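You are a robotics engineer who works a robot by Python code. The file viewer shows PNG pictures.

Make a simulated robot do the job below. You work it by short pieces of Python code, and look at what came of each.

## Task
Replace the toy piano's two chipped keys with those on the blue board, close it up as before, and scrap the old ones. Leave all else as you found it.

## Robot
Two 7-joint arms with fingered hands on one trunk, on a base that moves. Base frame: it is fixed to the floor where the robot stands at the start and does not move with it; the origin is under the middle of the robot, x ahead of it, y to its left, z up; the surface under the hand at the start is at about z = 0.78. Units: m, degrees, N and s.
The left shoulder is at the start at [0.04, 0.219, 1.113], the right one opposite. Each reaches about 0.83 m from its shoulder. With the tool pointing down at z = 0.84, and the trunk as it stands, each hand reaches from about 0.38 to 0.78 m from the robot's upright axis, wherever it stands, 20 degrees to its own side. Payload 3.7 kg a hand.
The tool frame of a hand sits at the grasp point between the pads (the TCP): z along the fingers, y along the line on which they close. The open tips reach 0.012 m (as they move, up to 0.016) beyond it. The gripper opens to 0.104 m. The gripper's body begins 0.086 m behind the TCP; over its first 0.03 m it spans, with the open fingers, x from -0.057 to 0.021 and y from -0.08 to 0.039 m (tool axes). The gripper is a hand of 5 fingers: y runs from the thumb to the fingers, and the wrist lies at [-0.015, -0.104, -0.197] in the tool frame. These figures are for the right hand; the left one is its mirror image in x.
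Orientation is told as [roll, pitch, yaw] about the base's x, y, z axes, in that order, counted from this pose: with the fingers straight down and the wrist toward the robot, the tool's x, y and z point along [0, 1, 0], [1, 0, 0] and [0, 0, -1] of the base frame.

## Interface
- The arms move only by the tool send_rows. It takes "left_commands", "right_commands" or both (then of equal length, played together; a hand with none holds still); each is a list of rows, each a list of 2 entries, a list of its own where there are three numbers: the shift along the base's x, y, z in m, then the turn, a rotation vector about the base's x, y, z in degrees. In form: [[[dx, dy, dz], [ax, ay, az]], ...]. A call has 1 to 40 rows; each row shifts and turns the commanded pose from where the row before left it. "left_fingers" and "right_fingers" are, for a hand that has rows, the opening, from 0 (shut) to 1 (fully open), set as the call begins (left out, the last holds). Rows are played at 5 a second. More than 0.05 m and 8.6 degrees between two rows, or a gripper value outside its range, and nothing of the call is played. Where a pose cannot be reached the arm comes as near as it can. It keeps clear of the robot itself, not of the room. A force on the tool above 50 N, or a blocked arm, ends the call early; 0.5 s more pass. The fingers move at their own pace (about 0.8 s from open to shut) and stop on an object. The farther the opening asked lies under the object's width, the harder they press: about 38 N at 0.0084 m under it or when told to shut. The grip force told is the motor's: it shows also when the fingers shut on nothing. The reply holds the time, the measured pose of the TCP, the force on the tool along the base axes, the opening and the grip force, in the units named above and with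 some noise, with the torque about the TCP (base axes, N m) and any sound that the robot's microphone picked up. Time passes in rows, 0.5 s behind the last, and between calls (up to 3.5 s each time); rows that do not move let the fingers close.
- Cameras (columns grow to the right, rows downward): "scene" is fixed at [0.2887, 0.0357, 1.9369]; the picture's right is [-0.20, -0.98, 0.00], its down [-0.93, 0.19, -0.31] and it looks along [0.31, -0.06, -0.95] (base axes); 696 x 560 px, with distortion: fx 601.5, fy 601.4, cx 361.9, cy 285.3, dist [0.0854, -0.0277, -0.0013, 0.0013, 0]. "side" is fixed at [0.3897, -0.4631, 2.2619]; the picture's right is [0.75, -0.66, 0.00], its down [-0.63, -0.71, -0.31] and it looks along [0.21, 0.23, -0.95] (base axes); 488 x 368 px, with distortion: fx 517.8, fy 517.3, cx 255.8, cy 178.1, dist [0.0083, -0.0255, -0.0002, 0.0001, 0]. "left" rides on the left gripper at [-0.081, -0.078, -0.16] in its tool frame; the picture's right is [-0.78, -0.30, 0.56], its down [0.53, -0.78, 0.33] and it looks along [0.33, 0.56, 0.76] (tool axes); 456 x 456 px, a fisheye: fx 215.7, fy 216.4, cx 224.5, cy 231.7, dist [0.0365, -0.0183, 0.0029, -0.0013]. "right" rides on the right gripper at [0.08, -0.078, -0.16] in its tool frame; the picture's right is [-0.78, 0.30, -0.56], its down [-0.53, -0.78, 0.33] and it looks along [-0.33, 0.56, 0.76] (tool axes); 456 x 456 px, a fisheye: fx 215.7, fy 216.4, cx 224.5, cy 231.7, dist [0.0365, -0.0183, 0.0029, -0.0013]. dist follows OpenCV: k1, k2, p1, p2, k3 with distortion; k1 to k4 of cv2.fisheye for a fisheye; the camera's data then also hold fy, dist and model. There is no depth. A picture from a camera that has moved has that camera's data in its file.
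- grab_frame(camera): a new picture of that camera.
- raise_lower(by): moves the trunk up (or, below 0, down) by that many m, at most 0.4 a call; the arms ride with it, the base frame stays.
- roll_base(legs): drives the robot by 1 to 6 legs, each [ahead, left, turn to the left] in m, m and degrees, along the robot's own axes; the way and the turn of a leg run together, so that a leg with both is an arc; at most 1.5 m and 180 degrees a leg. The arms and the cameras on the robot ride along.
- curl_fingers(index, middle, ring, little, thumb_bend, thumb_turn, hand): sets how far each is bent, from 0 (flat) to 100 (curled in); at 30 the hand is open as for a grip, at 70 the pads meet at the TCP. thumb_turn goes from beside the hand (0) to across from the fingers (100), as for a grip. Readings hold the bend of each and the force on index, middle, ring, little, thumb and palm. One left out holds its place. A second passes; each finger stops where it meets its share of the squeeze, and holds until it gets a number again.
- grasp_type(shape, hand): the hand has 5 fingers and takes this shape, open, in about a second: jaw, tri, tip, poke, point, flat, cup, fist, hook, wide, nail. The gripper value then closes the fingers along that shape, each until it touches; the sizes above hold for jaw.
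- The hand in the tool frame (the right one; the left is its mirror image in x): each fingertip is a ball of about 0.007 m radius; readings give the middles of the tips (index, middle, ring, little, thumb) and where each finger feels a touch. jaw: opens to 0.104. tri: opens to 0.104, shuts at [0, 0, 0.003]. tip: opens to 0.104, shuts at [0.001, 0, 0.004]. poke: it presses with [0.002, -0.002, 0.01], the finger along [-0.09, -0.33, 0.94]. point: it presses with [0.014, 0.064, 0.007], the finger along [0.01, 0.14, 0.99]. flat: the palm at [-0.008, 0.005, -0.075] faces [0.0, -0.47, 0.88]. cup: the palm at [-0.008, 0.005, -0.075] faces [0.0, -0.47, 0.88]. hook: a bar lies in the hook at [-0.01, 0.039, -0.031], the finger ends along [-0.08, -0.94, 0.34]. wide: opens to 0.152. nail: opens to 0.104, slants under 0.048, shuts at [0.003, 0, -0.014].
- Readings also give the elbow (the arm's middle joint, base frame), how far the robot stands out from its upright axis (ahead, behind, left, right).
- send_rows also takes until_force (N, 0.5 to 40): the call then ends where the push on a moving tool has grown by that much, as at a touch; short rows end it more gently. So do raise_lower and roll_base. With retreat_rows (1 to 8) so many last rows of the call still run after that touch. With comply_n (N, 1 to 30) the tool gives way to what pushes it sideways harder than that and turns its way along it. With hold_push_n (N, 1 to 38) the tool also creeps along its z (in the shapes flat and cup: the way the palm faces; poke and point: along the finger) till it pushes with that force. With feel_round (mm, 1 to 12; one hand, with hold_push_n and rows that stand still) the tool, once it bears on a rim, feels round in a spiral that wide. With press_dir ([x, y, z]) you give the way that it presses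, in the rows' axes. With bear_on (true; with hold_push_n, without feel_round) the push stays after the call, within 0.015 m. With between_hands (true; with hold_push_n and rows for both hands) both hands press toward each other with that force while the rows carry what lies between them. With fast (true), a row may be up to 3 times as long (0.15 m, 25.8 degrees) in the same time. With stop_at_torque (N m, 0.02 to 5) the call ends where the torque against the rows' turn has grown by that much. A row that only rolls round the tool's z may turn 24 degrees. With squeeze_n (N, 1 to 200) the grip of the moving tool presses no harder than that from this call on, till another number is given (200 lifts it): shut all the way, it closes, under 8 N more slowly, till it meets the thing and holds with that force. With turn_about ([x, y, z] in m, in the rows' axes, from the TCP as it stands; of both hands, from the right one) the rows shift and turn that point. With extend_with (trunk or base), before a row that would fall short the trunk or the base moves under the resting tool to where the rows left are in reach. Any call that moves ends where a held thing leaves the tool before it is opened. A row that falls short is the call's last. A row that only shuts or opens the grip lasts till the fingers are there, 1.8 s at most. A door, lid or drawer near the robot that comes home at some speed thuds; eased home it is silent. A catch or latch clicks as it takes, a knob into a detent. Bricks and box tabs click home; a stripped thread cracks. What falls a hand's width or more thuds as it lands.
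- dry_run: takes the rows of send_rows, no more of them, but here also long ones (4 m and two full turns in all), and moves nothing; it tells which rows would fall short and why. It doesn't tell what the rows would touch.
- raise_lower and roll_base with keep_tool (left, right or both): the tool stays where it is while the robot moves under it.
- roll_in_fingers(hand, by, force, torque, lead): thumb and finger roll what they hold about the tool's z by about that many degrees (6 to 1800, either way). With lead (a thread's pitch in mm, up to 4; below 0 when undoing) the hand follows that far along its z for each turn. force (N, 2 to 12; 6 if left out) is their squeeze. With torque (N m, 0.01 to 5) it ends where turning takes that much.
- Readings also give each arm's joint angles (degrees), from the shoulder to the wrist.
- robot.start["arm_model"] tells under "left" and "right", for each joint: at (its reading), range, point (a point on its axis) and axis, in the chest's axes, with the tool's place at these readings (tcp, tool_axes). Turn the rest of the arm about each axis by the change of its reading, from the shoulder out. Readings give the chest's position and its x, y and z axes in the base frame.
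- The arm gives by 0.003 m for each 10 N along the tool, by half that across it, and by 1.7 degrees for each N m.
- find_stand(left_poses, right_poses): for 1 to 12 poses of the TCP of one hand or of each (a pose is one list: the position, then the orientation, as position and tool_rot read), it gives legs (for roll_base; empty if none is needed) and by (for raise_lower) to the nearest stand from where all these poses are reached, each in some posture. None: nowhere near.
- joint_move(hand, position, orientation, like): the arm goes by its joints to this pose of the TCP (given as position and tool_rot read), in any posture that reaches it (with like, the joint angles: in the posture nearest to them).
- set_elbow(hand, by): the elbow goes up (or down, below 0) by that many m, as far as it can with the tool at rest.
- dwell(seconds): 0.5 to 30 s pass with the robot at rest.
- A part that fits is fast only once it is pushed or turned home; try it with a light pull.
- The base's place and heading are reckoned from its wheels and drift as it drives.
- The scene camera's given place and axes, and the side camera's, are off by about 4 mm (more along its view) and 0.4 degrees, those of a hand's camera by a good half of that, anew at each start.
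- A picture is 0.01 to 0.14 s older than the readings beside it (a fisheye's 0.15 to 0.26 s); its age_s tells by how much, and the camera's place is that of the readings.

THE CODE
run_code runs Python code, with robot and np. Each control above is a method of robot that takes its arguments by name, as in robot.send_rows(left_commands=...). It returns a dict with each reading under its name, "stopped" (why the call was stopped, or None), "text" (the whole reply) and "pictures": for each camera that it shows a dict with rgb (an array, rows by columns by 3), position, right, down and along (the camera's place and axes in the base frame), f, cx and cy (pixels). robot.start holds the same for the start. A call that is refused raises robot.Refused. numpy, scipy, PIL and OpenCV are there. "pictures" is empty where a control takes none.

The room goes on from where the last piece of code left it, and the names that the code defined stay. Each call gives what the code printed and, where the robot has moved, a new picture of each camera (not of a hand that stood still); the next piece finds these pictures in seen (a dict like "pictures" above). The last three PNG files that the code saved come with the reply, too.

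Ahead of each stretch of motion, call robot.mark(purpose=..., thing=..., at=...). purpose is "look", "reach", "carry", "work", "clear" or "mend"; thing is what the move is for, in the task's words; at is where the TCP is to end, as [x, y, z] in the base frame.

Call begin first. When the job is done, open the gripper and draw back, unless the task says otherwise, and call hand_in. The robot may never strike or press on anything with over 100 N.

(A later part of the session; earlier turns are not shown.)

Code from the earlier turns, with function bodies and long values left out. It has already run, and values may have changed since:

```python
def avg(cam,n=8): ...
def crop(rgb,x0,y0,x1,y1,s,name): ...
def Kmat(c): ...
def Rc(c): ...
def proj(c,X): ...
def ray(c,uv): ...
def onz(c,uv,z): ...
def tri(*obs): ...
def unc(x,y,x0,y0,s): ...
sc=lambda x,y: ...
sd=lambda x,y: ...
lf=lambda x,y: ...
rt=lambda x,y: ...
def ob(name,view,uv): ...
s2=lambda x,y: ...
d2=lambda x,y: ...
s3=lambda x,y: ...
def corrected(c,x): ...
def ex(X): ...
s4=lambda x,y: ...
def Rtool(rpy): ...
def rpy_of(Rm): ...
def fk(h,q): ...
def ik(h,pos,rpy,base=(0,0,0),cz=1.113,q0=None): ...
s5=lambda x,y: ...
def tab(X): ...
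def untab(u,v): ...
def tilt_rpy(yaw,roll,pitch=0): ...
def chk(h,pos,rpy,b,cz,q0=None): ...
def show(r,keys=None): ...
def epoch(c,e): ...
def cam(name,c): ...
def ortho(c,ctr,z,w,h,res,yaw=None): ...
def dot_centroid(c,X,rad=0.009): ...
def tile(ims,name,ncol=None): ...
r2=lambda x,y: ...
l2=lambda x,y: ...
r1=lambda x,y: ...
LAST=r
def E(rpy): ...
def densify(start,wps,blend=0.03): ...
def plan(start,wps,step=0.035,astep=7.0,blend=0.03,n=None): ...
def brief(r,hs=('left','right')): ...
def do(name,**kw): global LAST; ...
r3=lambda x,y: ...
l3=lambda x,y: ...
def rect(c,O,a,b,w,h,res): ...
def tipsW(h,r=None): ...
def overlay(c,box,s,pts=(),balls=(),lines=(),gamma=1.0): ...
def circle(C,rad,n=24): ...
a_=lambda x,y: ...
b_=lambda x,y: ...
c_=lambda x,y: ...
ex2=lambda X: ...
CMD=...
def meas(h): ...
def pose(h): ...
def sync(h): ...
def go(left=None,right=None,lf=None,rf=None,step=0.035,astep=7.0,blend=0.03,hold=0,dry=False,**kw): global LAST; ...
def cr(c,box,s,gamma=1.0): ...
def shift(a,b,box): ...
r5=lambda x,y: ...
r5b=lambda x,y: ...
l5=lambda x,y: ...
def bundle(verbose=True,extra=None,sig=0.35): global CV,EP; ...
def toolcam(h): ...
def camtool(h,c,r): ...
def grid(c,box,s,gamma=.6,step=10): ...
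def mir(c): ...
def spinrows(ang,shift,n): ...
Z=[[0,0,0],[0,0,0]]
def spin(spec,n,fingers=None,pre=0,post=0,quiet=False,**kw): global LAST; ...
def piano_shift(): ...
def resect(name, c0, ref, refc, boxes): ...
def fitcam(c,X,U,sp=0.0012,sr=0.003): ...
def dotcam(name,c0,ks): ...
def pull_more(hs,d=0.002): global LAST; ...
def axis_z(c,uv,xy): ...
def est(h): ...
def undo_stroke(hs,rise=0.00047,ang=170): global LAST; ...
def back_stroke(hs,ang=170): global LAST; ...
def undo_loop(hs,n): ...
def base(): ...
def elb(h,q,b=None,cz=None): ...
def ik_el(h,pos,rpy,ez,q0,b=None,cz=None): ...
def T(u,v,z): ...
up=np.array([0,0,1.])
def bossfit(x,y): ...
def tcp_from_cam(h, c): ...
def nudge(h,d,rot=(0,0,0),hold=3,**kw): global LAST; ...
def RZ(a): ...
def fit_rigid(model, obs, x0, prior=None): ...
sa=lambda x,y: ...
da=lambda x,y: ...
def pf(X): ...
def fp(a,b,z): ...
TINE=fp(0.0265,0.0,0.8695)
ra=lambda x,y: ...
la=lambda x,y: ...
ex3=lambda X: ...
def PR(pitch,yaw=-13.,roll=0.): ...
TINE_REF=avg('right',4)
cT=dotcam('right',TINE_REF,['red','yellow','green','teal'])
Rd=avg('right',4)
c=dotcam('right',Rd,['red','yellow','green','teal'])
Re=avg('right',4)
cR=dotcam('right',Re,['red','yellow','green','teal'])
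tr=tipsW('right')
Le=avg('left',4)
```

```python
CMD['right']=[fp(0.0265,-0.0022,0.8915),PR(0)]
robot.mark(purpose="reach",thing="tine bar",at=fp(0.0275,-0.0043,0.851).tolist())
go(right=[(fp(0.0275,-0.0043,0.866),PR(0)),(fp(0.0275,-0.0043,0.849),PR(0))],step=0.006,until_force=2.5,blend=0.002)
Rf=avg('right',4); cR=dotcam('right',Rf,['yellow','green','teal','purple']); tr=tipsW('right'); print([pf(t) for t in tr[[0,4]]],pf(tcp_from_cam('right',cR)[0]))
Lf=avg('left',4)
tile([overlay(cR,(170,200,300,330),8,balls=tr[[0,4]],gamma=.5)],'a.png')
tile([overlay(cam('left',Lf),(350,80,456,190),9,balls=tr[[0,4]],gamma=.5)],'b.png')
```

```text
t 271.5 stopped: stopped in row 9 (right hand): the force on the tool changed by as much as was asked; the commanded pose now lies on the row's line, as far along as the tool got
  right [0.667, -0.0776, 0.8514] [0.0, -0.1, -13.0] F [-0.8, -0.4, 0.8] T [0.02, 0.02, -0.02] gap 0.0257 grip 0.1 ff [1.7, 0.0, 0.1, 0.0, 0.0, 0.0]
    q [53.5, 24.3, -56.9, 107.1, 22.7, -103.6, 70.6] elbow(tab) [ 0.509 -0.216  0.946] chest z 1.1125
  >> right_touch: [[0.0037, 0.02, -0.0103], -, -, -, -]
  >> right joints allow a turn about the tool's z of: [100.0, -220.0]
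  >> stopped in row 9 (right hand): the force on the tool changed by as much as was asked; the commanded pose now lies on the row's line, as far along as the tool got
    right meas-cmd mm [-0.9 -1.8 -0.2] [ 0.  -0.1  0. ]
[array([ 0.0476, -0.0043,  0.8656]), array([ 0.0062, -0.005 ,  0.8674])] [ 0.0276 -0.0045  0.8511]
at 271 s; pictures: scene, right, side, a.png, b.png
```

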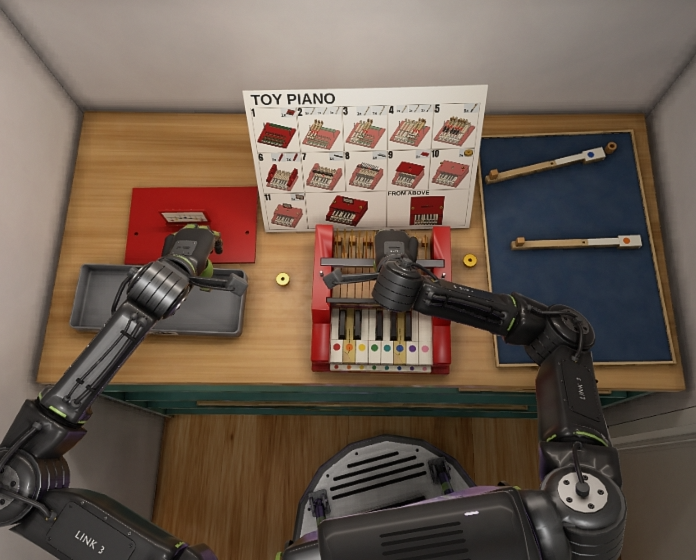

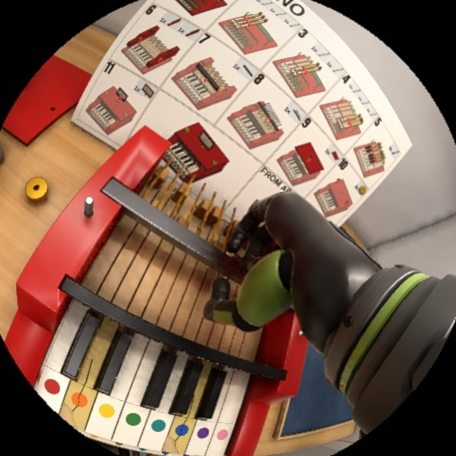

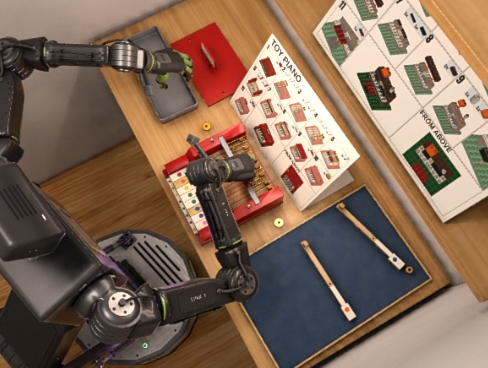

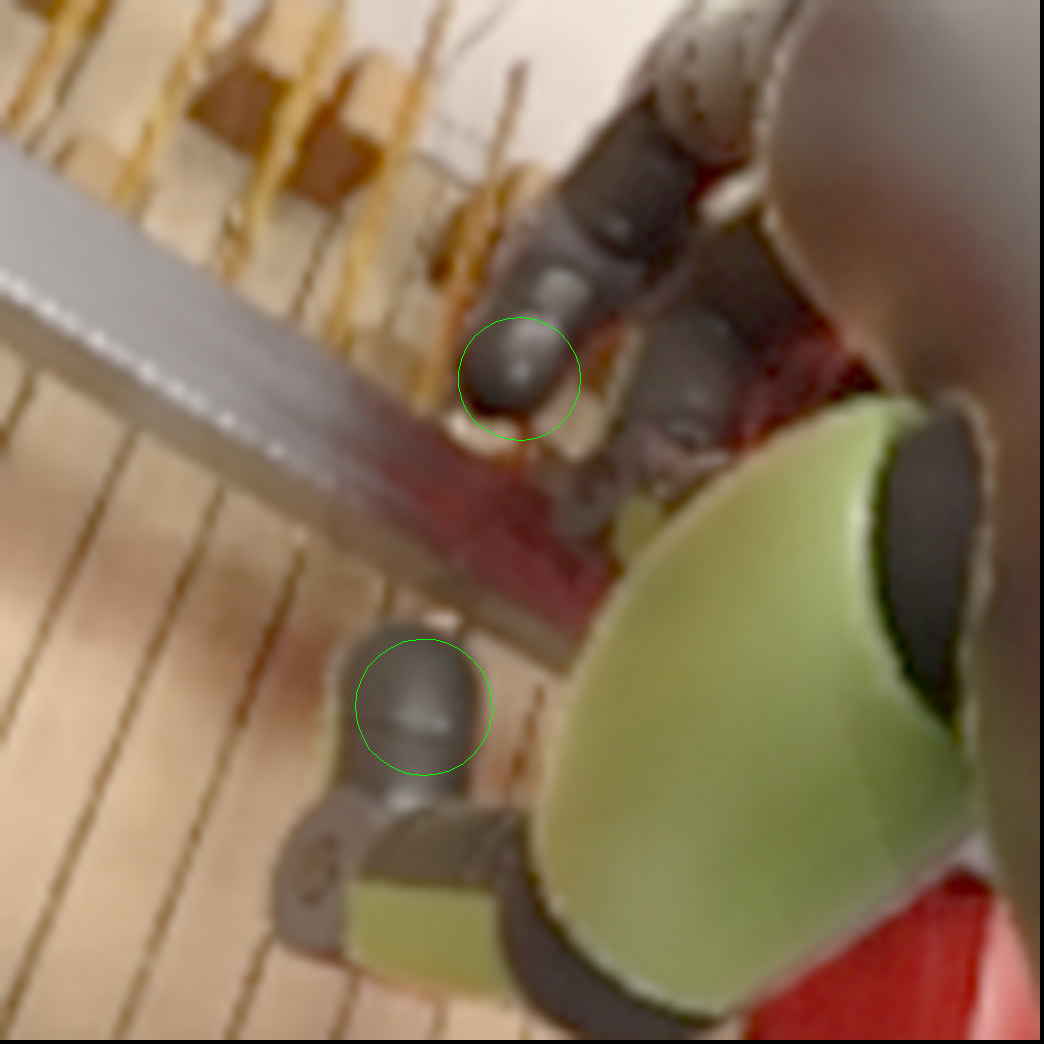

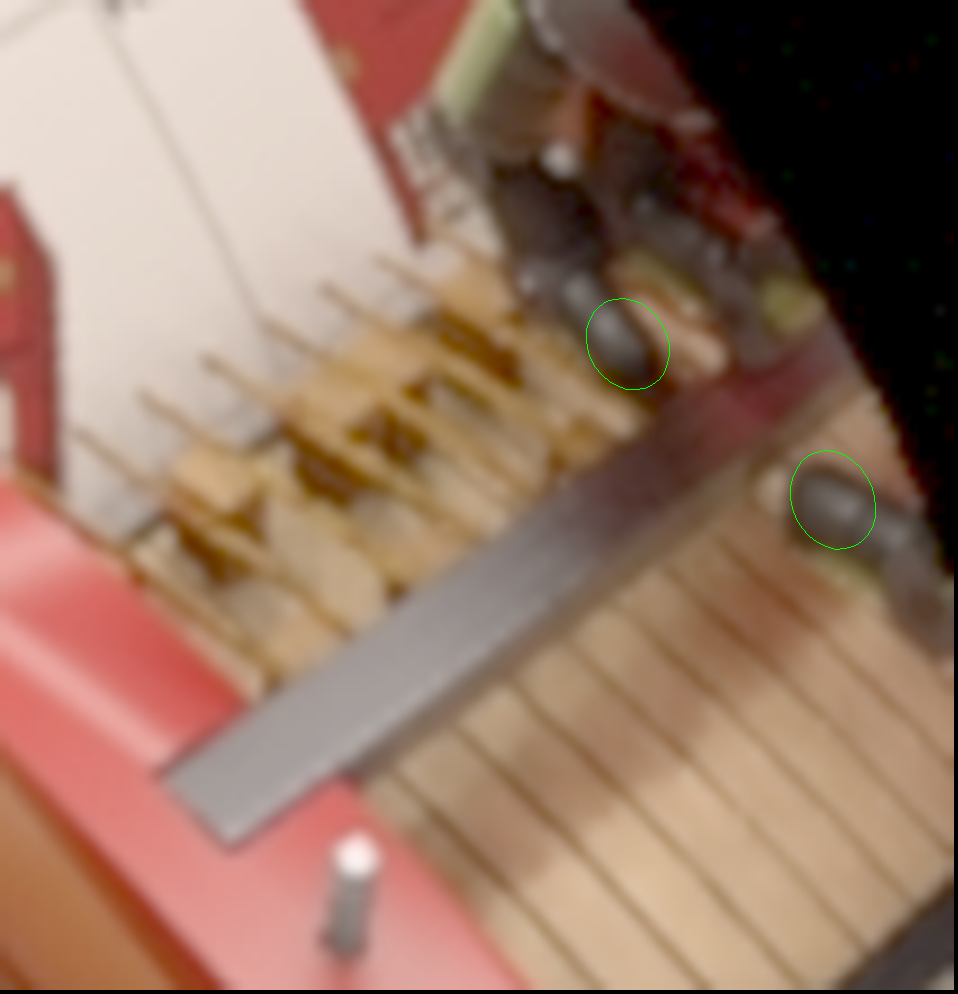

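```python
do('send_rows',right_commands=[Z,Z,Z],right_fingers=0,squeeze_n=12)
TINE_REF=avg('right',4); cT=dotcam('right',TINE_REF,['red','yellow','green','teal','purple']); tr=tipsW('right'); print([pf(t) for t in tr[[0,4]]],pf(tcp_from_cam('right',cT)[0]),LAST['right_fingertips'])
Lf=avg('left',4)
tile([overlay(cT,(170,200,300,330),5,gamma=.5),overlay(cam('left',Lf),(350,80,456,190),6,gamma=.5)],'a.png')
```

```text
t 273.2 stopped: None
  right [0.6685, -0.0775, 0.851] [0.0, -0.1, -13.0] F [2.6, -3.6, 0.3] T [0.02, -0.01, -0.02] gap 0.0118 grip 12.6 ff [14.7, 0.0, 0.1, 0.1, 8.8, 0.0]
    q [53.6, 24.2, -56.8, 107.0, 22.7, -103.7, 70.7] elbow(tab) [ 0.506 -0.217  0.947] chest z 1.1125
  >> left_mean force: [0.22, 0.02, 0.07]
  >> right_mean force: [1.43, -1.99, 1.39]
  >> right_touch: [[0.002, 0.0085, -0.0108], -, -, -, [0.0, -0.0081, -0.0091]]
  >> right joints allow a turn about the tool's z of: [100.0, -220.0]
[array([ 0.0415, -0.0025,  0.8651]), array([ 0.0149, -0.0024,  0.8662])] [ 0.0283 -0.0044  0.852 ] [[0.0033, 0.0131, -0.0141], [-0.0096, -0.0042, -0.0525], [-0.0252, -0.0071, -0.0607], [-0.0355, -0.0086, -0.0656], [0.0034, -0.0135, -0.0152]]
at 273 s; pictures: scene, right, side, a.png
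```

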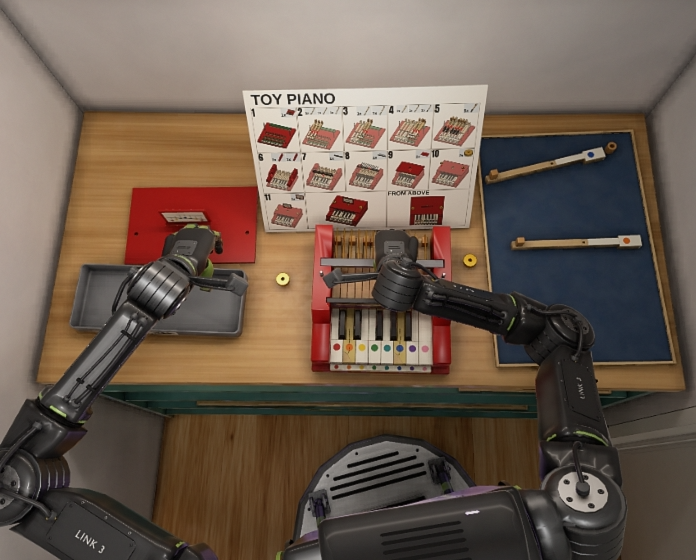

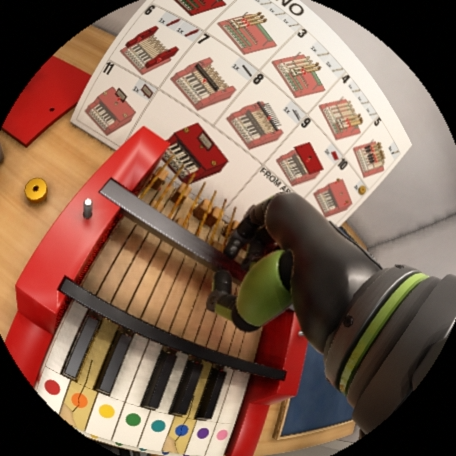

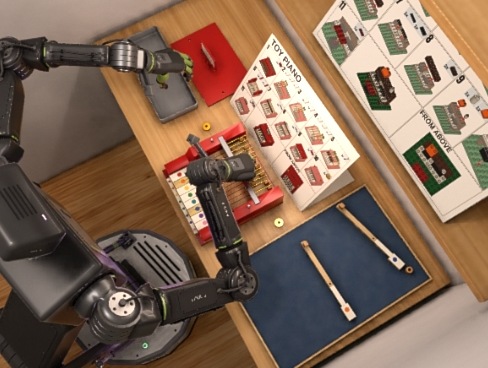

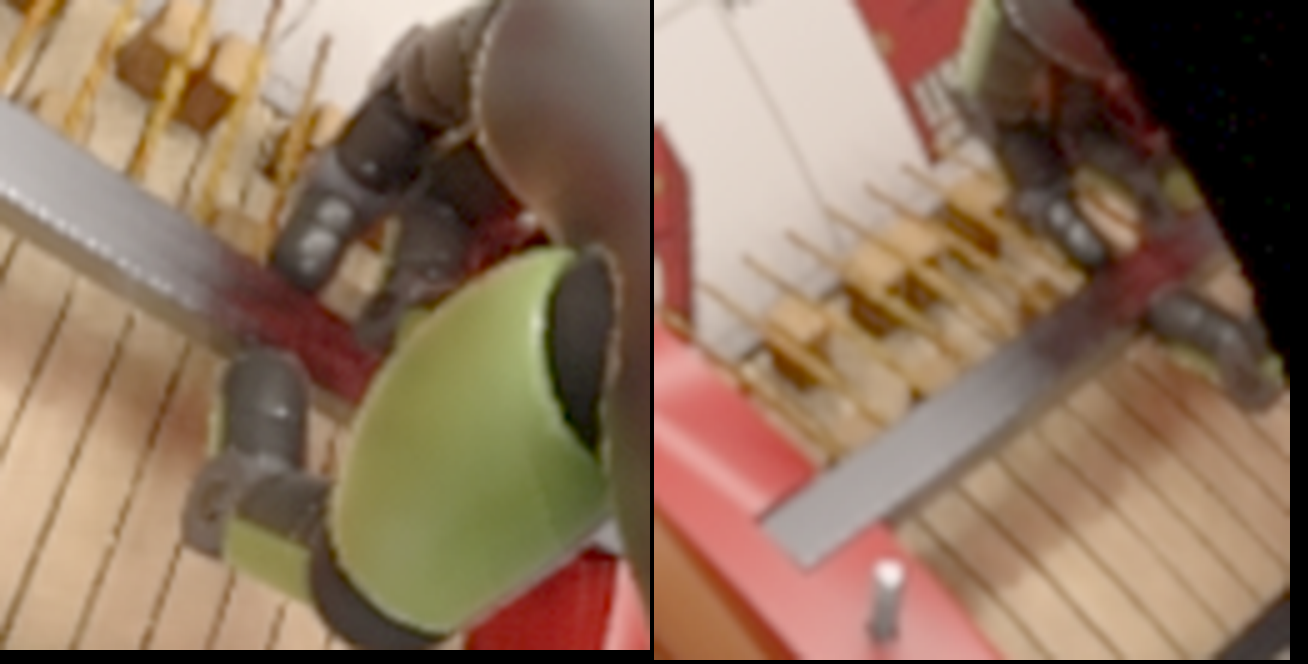

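```python
robot.mark(purpose="carry",thing="tine bar: lift out of its slots",at=fp(0.028,-0.005,0.875).tolist())
do('send_rows',right_commands=[[[0.0006,-0.0012,0.001],[0,0,0]],[[0,0,0.003],[0,0,0]],[[0,0,0.003],[0,0,0]],Z,Z,Z])
Rd=avg('right',4); Lf=avg('left',3); print(LAST['right_fingertips'])
tile([cr(TINE_REF,(80,160,320,400),2.8,.7),cr(Rd,(80,160,320,400),2.8,.7)],'a.png'); tile([cr(Lf,(330,80,456,220),7,.6)],'b.png')
```

```text
t 274.6 stopped: None
  right [0.6692, -0.0785, 0.858] [-0.1, -0.1, -12.9] F [0.0, -0.8, -3.1] T [0.02, 0.0, -0.02] gap 0.0098 grip 12.0 ff [10.8, 0.0, 0.1, 0.0, 9.2, 0.0]
    q [54.1, 24.3, -56.3, 107.2, 23.3, -104.4, 70.2] elbow(tab) [ 0.512 -0.218  0.949] chest z 1.1125
  >> left_mean force: [0.07, 0.06, 0.3]
  >> right_mean force: [0.31, -0.04, -3.01]
  >> right_touch: [[0.002, 0.0085, -0.0108], -, -, -, [0.0002, -0.0081, -0.0099]]
  >> right joints allow a turn about the tool's z of: [110.0, -220.0]
[[0.0031, 0.012, -0.0128], [-0.0091, -0.0014, -0.0591], [-0.0258, -0.0039, -0.0657], [-0.0372, -0.0058, -0.0704], [0.0015, -0.0144, -0.014]]
at 275 s; pictures: scene, right, side, a.png, b.png
```

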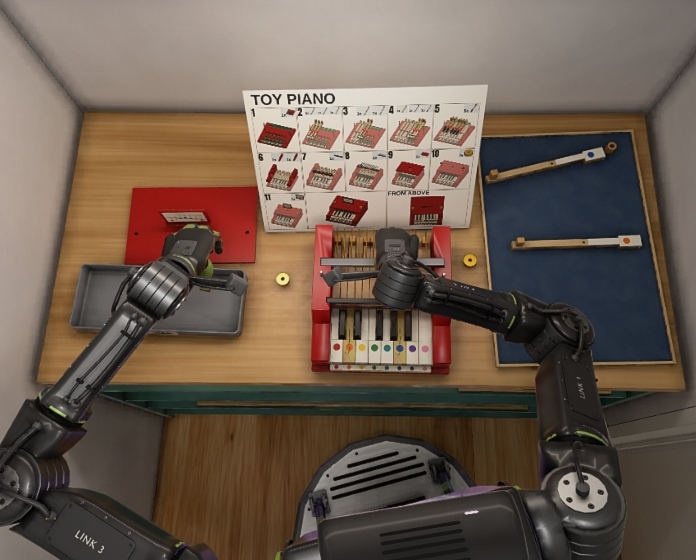

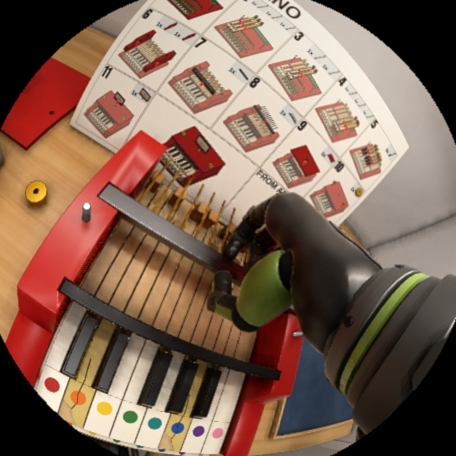

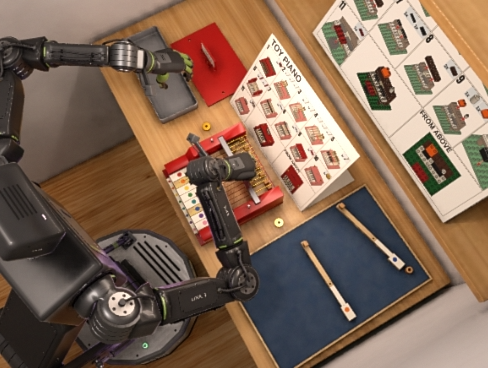

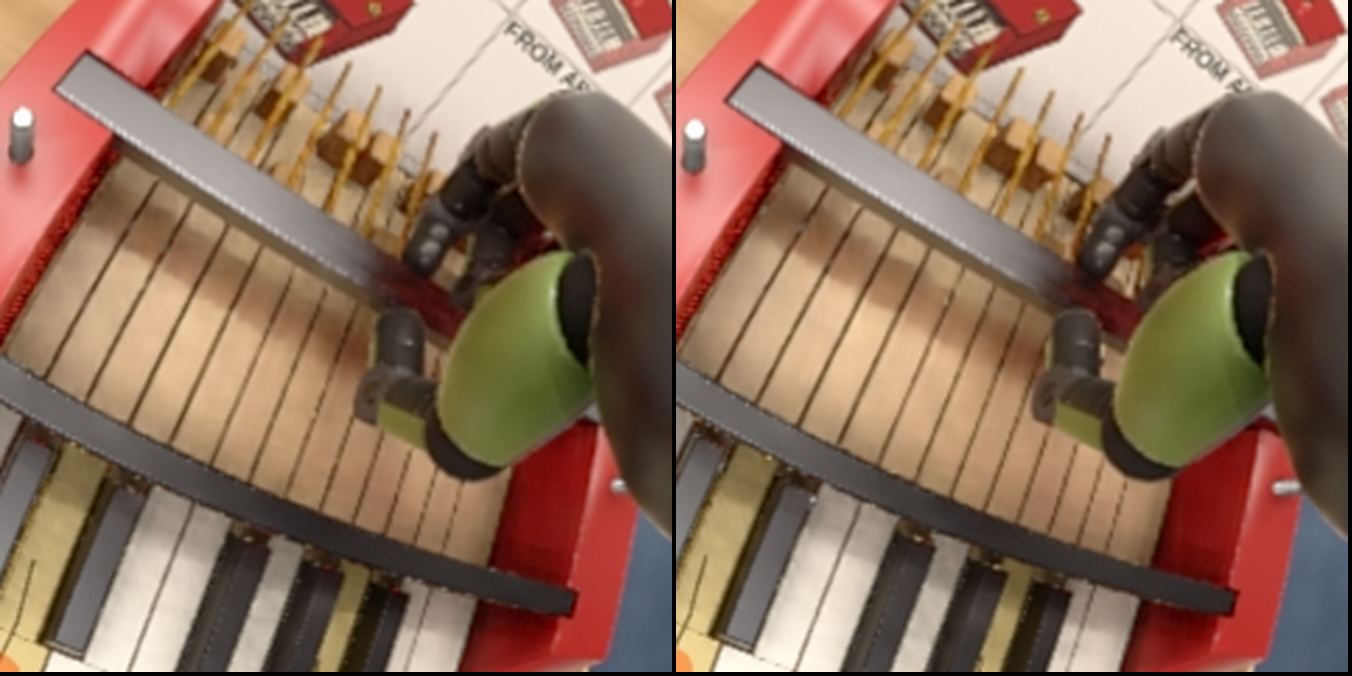

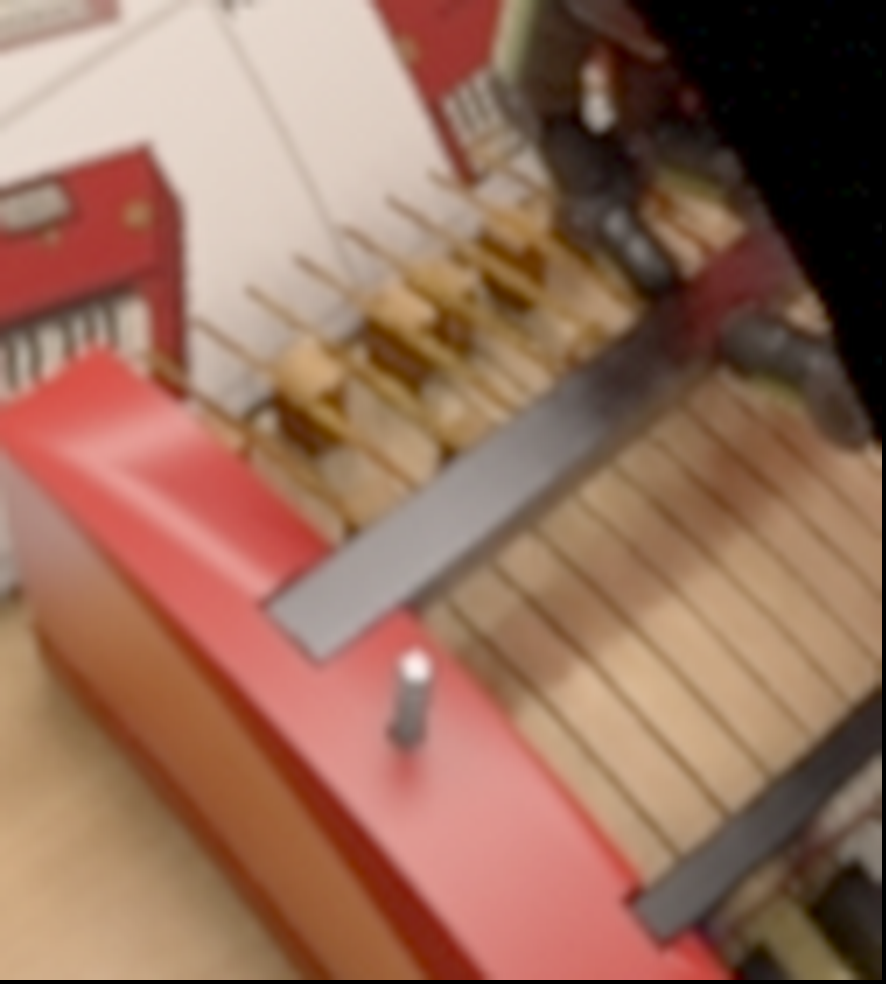

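```python
fa=RZ(-13)@np.array([1.,0,0]); fb=RZ(-13)@np.array([0,1.,0])
rv=(fa*3.5+fb*-3.0)/2
do('send_rows',right_commands=[Z,[[0,0,0],rv.tolist()],[[0,0,0],rv.tolist()],Z,Z,Z],right_fingers=0,squeeze_n=20,turn_about=[0,0.002,0.011])
Rd=avg('right',4); Lf=avg('left',3); print(LAST['right_fingertips'])
tile([cr(Rd,(80,160,320,400),2.8,.7),cr(Lf,(330,80,456,220),5,.6)],'a.png')
```

```text
t 275.9 stopped: None
  right [0.6693, -0.0787, 0.8579] [3.4, -3.2, -13.3] F [-0.5, -1.6, -3.7] T [-0.03, 0.0, -0.06] gap 0.0082 grip 19.5 ff [19.1, 0.0, 0.0, 0.0, 16.7, 0.1]
    q [51.9, 26.0, -55.9, 110.2, 20.5, -101.3, 72.5] elbow(tab) [ 0.501 -0.226  0.941] chest z 1.1125
  >> left_mean force: [0.28, 0.24, 0.09]
  >> right_mean force: [-0.27, -1.27, -2.69]
  >> right_touch: [[0.0041, 0.0079, -0.01], -, -, -, [0.0013, -0.0089, -0.0092]]
  >> right joints allow a turn about the tool's z of: [20.0, -230.0]
[[0.0052, 0.0122, -0.0119], [-0.0091, -0.0014, -0.0591], [-0.0258, -0.0039, -0.0657], [-0.0372, -0.0058, -0.0704], [0.0022, -0.0135, -0.0154]]
at 276 s; pictures: scene, right, side, a.png
```

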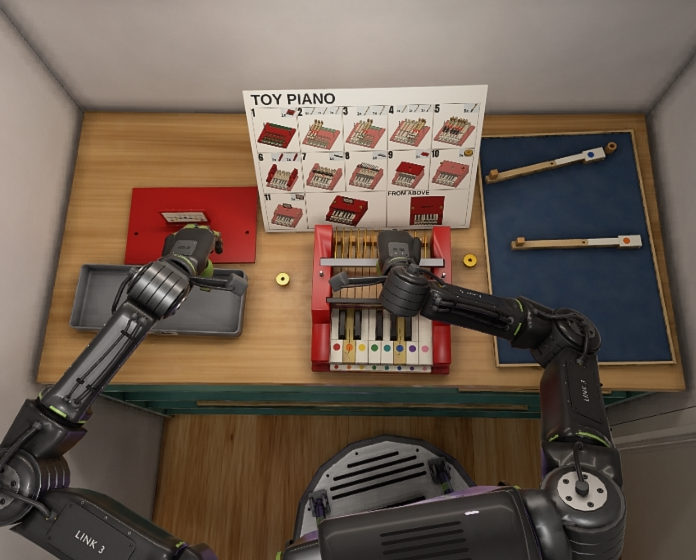

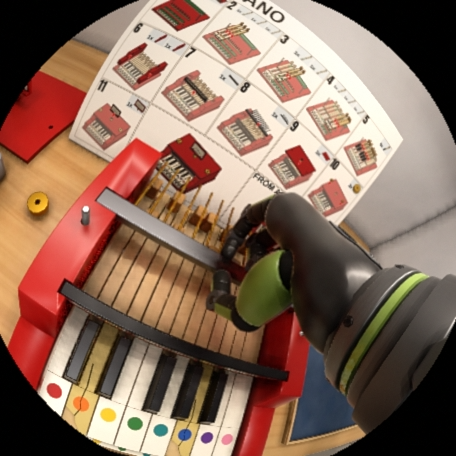

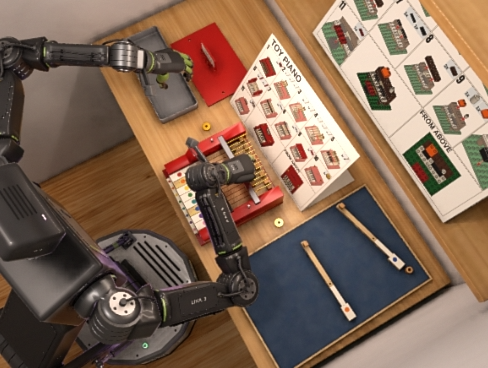

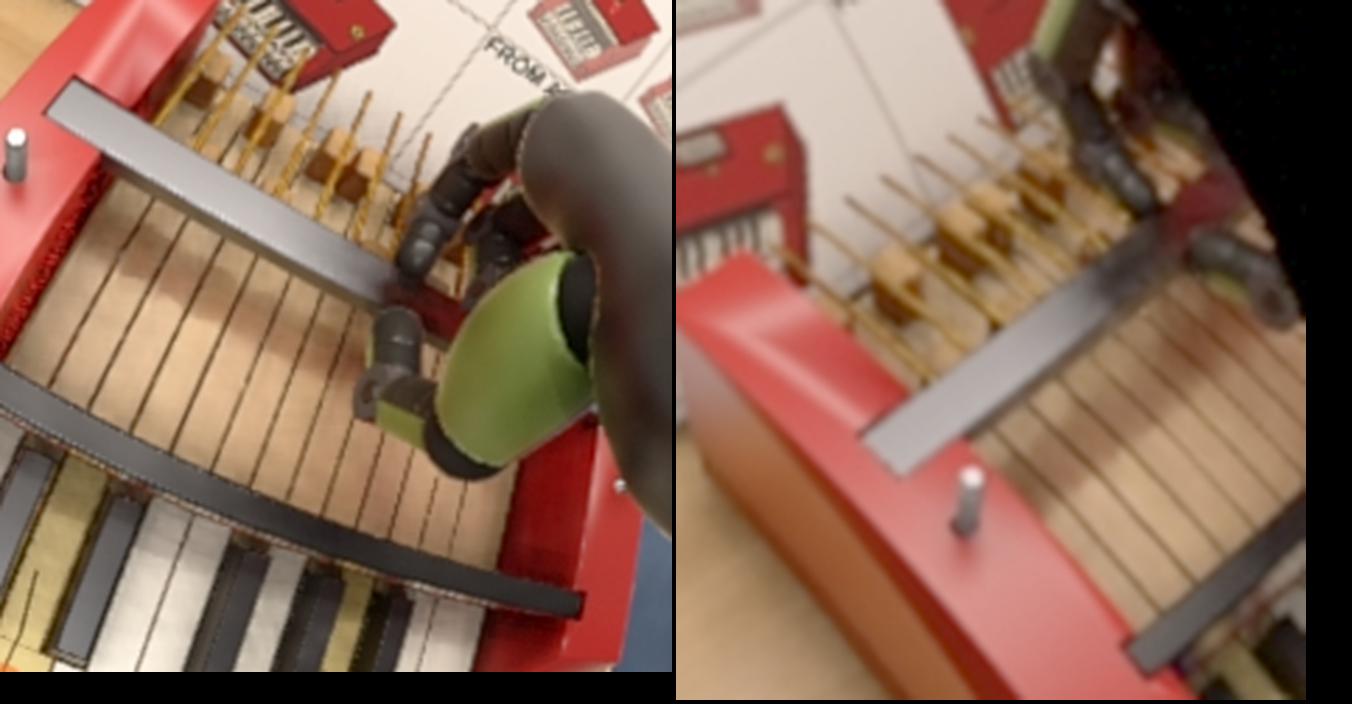

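```python
sync('right')
nudge('right',[-0.0002,-0.0007,0],hold=4)
nudge('right',[0,0,0.002],hold=4)
Rd=avg('right',4); Lf=avg('left',3); print(LAST['right_touch'])
tile([cr(Rd,(80,160,320,400),2.8,.7),cr(Lf,(330,80,456,220),5,.6)],'a.png')
```

```text
277.0 None [0.6693, -0.0788, 0.8578] [3.4, -3.2, -13.2] F [0.08, -0.05, -3.18] T [-0.02, -0.02, -0.11] [19.1, 0.1, 0.0, 0.1, 16.4, 0.0]
278.1 None [0.6692, -0.079, 0.861] [3.4, -3.2, -13.2] F [0.84, -0.05, -3.07] T [-0.02, 0.02, -0.06] [18.6, 0.1, 0.0, 0.0, 16.2, 0.0]
[[0.0021, 0.0069, -0.0095], None, None, None, [0.0015, -0.0089, -0.0096]]
at 278 s; pictures: scene, side, a.png
```

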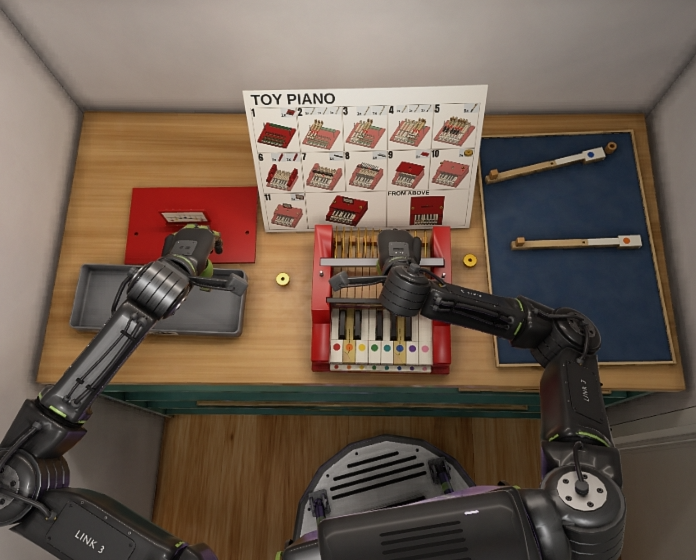

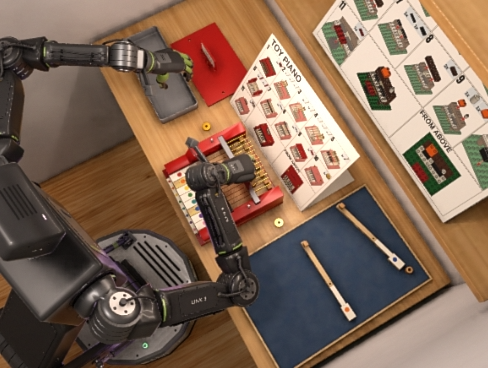

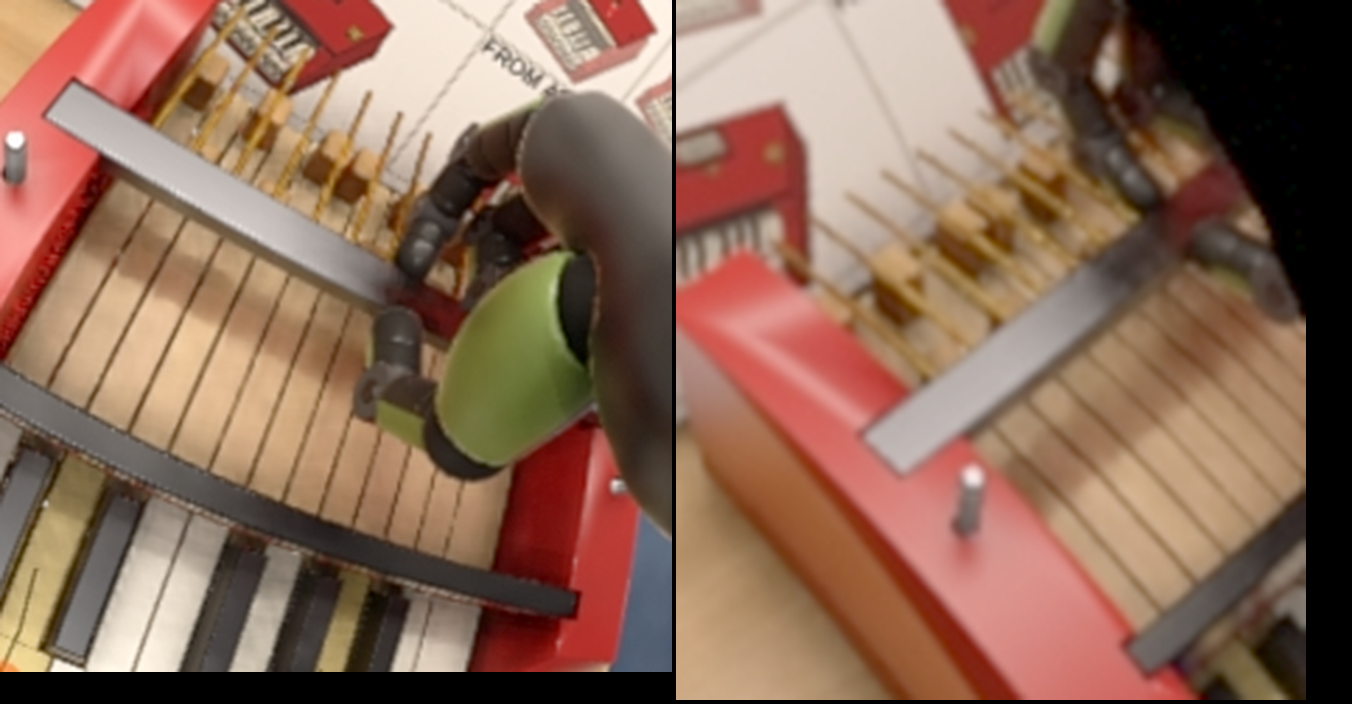

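```python
robot.mark(purpose="mend",thing="tine bar seesawing in the pinch",at=LAST['right_position'])
print(LAST['right_bend'])
def fing(h): print('  tips',LAST[h+'_fingertips'],LAST[h+'_bend'])
do('curl_fingers',hand='right',ring=86); fing('right')
for i in range(3):
    if LAST['right_bend'][2]<=87 or LAST['right_finger forces'][2]>0.3: break
    do('dwell',seconds=0.7); fing('right')
Rd=avg('right',3); Lf=avg('left',3)
tile([cr(Rd,(80,160,320,400),2.8,.6),cr(Lf,(330,80,456,220),5,.6)],'a.png')
```

```text
[74.0, 100.0, 100.0, 100.0, 50.0, 100.0]
t 279.0 stopped: None
  right [0.6691, -0.079, 0.8609] [3.4, -3.2, -13.2] F [0.1, -0.1, -3.1] T [-0.06, -0.01, -0.07] gap 0.011 grip 17.8 ff [18.9, 0.1, 0.1, 0.0, 16.6, 0.0]
    q [52.0, 26.0, -55.8, 110.4, 20.7, -101.5, 72.4] elbow(tab) [ 0.502 -0.227  0.944] chest z 1.1125
  >> left_mean force: [-0.11, 0.34, -0.24]
  >> right_mean force: [0.46, -0.33, -3.21]
  >> right_touch: [[0.0024, 0.0079, -0.0103], -, -, -, [0.0012, -0.0088, -0.0091]]
  tips [[0.0052, 0.0122, -0.0119], [-0.0091, -0.0014, -0.0591], [-0.0249, -0.0066, -0.0561], [-0.0372, -0.0058, -0.0704], [0.0022, -0.0135, -0.0154]] [74.0, 100.0, 96.0, 100.0, 50.0, 100.0]
t 279.7 stopped: None
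  left [0.6959, 0.2258, 0.9384] [-0.1, -0.4, -13.1] F [-0.1, -0.8, 0.6] T [0.01, -0.02, 0.03] gap 0.0525 grip 0.0 ff [0.0, 0.0, 0.0, 0.0, 0.0, 0.0]
    q [89.2, 51.0, -84.6, 101.0, 68.3, -64.2, 38.3] elbow(tab) [0.272 0.536 1.112] chest z 1.1125
  right [0.6691, -0.079, 0.8609] [3.4, -3.2, -13.2] F [0.5, 0.0, -3.3] T [0.0, -0.01, -0.06] gap 0.011 grip 18.2 ff [18.9, 0.1, 0.0, 0.1, 16.5, 0.0]
    q [52.0, 26.0, -55.8, 110.4, 20.7, -101.5, 72.4] elbow(tab) [ 0.502 -0.227  0.944] chest z 1.1125
  >> left_mean force: [0.07, 0.13, 0.33]
  >> right_mean force: [0.38, -0.16, -3.31]
  >> right_touch: [[0.0031, 0.0082, -0.0097], -, -, -, [0.0015, -0.0091, -0.0088]]
  tips [[0.0052, 0.0122, -0.0119], [-0.0091, -0.0014, -0.0591], [-0.0255, -0.008, -0.0552], [-0.0372, -0.0058, -0.0704], [0.0022, -0.0135, -0.0154]] [74.0, 100.0, 95.0, 100.0, 50.0, 100.0]
t 280.4 stopped: None
  left [0.6959, 0.2258, 0.9384] [-0.1, -0.4, -13.1] F [0.1, -0.4, 0.1] T [0.0, -0.03, 0.0] gap 0.0525 grip 0.2 ff [0.0, 0.1, 0.1, 0.1, 0.0, 0.0]
    q [89.2, 51.0, -84.6, 101.0, 68.3, -64.2, 38.3] elbow(tab) [0.272 0.536 1.112] chest z 1.1125
  right [0.6691, -0.079, 0.8609] [3.4, -3.2, -13.2] F [0.5, -0.8, -2.8] T [-0.03, 0.02, -0.05] gap 0.011 grip 17.8 ff [18.8, 0.1, 0.1, 0.0, 16.6, 0.0]
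    q [52.0, 26.0, -55.8, 110.4, 20.7, -101.5, 72.4] elbow(tab) [ 0.502 -0.227  0.944] chest z 1.1125
  >> left_mean force: [0.01, -0.06, 0.06]
  >> right_mean force: [0.31, 0.09, -3.1]
  >> right_touch: [[0.0036, 0.0074, -0.0098], -, -, -, [0.0005, -0.0095, -0.0088]]
  tips [[0.0052, 0.0122, -0.0119], [-0.0091, -0.0014, -0.0591], [-0.0255, -0.008, -0.0552], [-0.0372, -0.0058, -0.0704], [0.0022, -0.0135, -0.0154]] [74.0, 100.0, 95.0, 100.0, 50.0, 100.0]
t 281.1 stopped: None
  left [0.6959, 0.2259, 0.9384] [-0.1, -0.4, -13.1] F [-0.7, -1.1, -0.1] T [0.03, 0.01, -0.02] gap 0.0525 grip 0.0 ff [0.1, 0.1, 0.1, 0.0, 0.0, 0.1]
    q [89.2, 51.0, -84.6, 101.0, 68.3, -64.2, 38.3] elbow(tab) [0.272 0.536 1.112] chest z 1.1125
  right [0.6691, -0.079, 0.8609] [3.4, -3.2, -13.2] F [-0.1, -0.2, -3.3] T [-0.03, -0.01, -0.07] gap 0.011 grip 17.9 ff [18.9, 0.0, 0.0, 0.1, 16.7, 0.1]
    q [52.0, 26.0, -55.8, 110.4, 20.7, -101.5, 72.4] elbow(tab) [ 0.502 -0.227  0.944] chest z 1.1125
  >> left_mean force: [-0.21, -0.49, 0.15]
  >> right_mean force: [0.36, -0.17, -3.35]
  >> right_touch: [[0.0026, 0.008, -0.01], -, -, -, [0.0005, -0.0093, -0.0089]]
  tips [[0.0052, 0.0122, -0.0119], [-0.0091, -0.0014, -0.0591], [-0.0255, -0.008, -0.0552], [-0.0372, -0.0058, -0.0704], [0.0022, -0.0135, -0.0154]] [74.0, 100.0, 95.0, 100.0, 50.0, 100.0]
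at 281 s; pictures: scene, side, a.png
```

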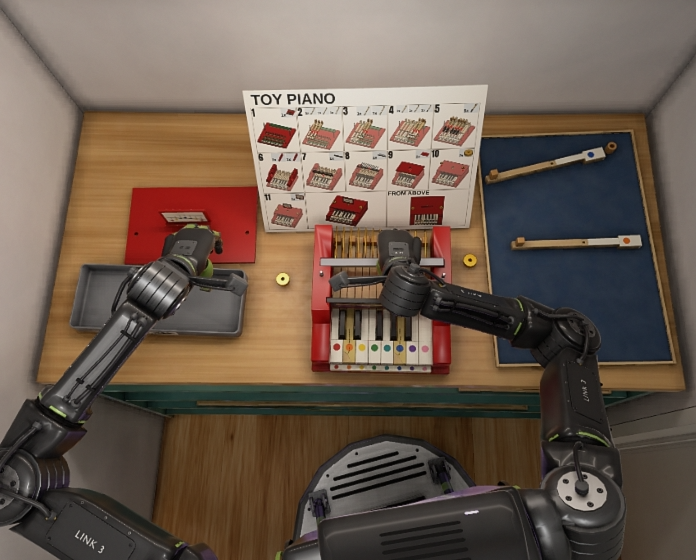

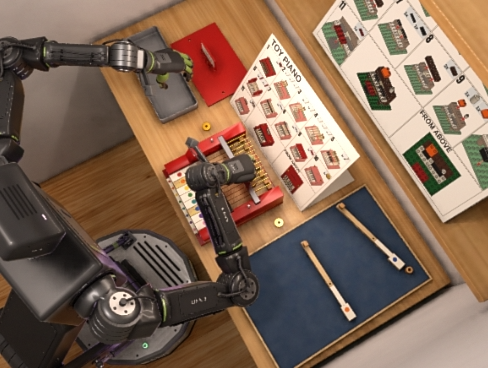

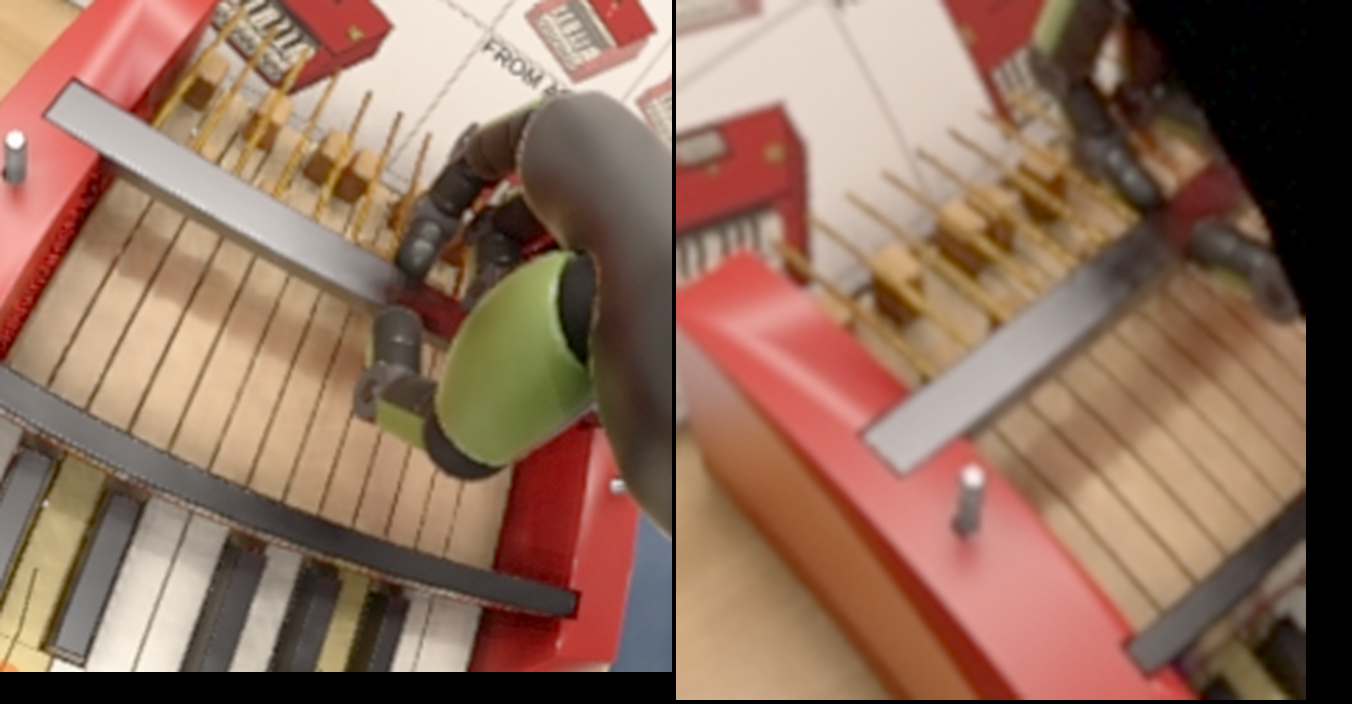

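```python
def cf(h,wait=2,**kw):
    global LAST
    LAST=robot.curl_fingers(hand=h,**kw)
    for i in range(wait+1):
        print(LAST['clock'],'bend',LAST[h+'_bend'],'ring',LAST[h+'_fingertips'][2],'ff',LAST[h+'_finger forces'],'F',LAST[h+'_mean force'],'T',LAST[h+'_torque'])
        if i<wait:
            if LAST[h+'_finger forces'][2]>0.3: break
            LAST=robot.dwell(seconds=0.7)
cf('right',ring=76)
Rd=avg('right',3); Lf=avg('left',3)
tile([cr(Rd,(80,160,320,400),2.8,.6),cr(Lf,(330,80,456,220),5,.6)],'a.png')
```

```text
282.0 bend [74.0, 100.0, 89.0, 100.0, 50.0, 100.0] ring [-0.0251, -0.0079, -0.0437] ff [19.0, 0.0, 0.0, 0.0, 16.6, 0.1] F [0.45, 0.09, -3.16] T [-0.01, -0.01, -0.08]
282.7 bend [74.0, 100.0, 88.0, 100.0, 50.0, 100.0] ring [-0.0255, -0.0093, -0.0429] ff [18.9, 0.1, 0.1, 0.0, 16.6, 0.0] F [0.11, -0.23, -3.59] T [-0.05, -0.01, -0.07]
283.4 bend [74.0, 100.0, 88.0, 100.0, 50.0, 100.0] ring [-0.0255, -0.0093, -0.0429] ff [19.0, 0.1, 0.0, 0.0, 16.6, 0.0] F [0.79, 0.14, -2.85] T [0.0, 0.0, -0.05]
at 283 s; pictures: scene, side, a.png
```

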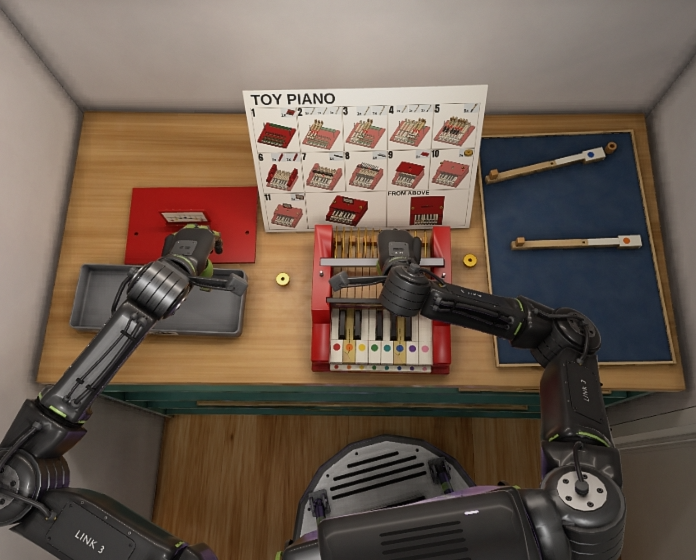

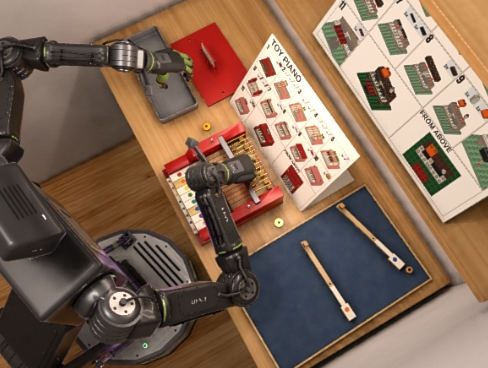

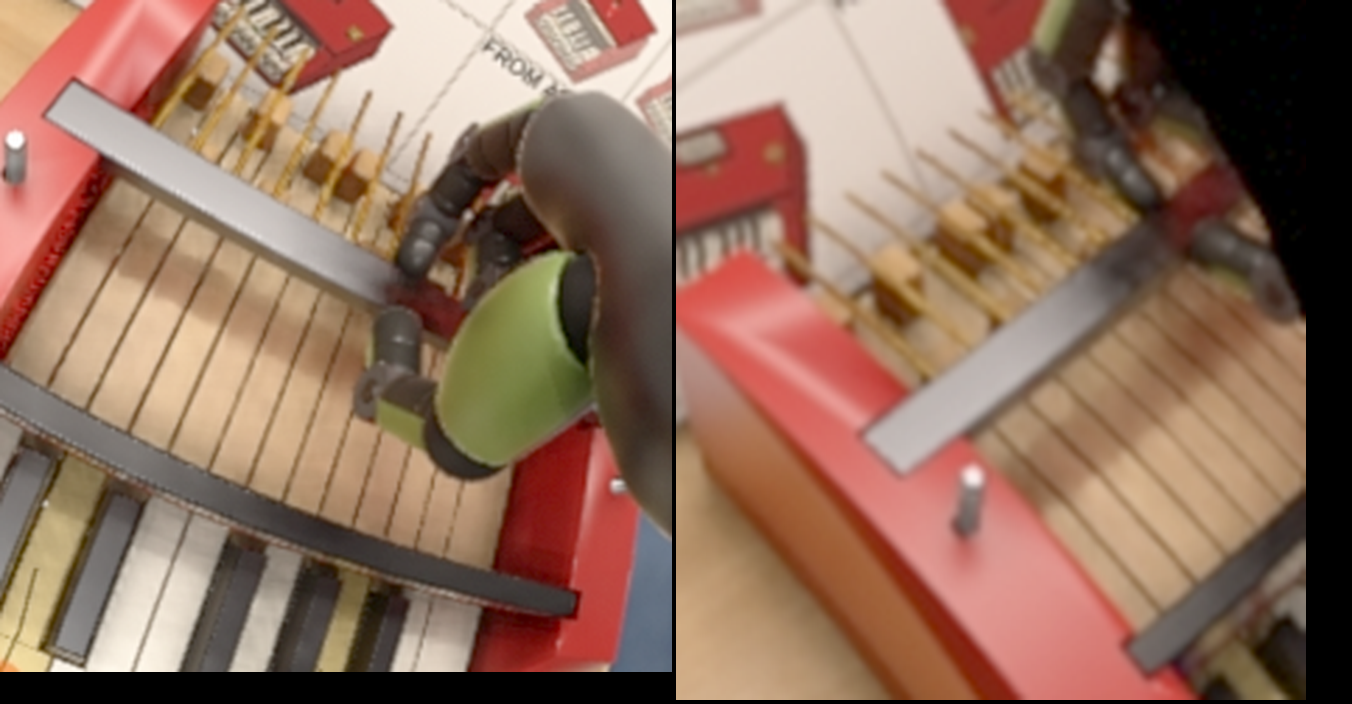

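```python
cf('right',ring=67,wait=1)
Rd=avg('right',3); Lf=avg('left',3)
tile([cr(Rd,(80,160,320,400),2.8,.6),cr(Lf,(330,80,456,220),5,.6)],'a.png')
```

```text
284.3 bend [74.0, 100.0, 82.0, 100.0, 50.0, 100.0] ring [-0.0269, -0.0037, -0.0297] ff [18.9, 0.0, 0.1, 0.0, 16.6, 0.0] F [0.63, 0.26, -3.38] T [0.01, -0.01, -0.08]
285.0 bend [74.0, 100.0, 81.0, 100.0, 50.0, 100.0] ring [-0.0261, -0.004, -0.0295] ff [18.8, 0.0, 0.1, 0.0, 16.6, 0.0] F [0.21, 0.15, -3.47] T [-0.03, 0.01, -0.09]
at 285 s; pictures: scene, side, a.png
```

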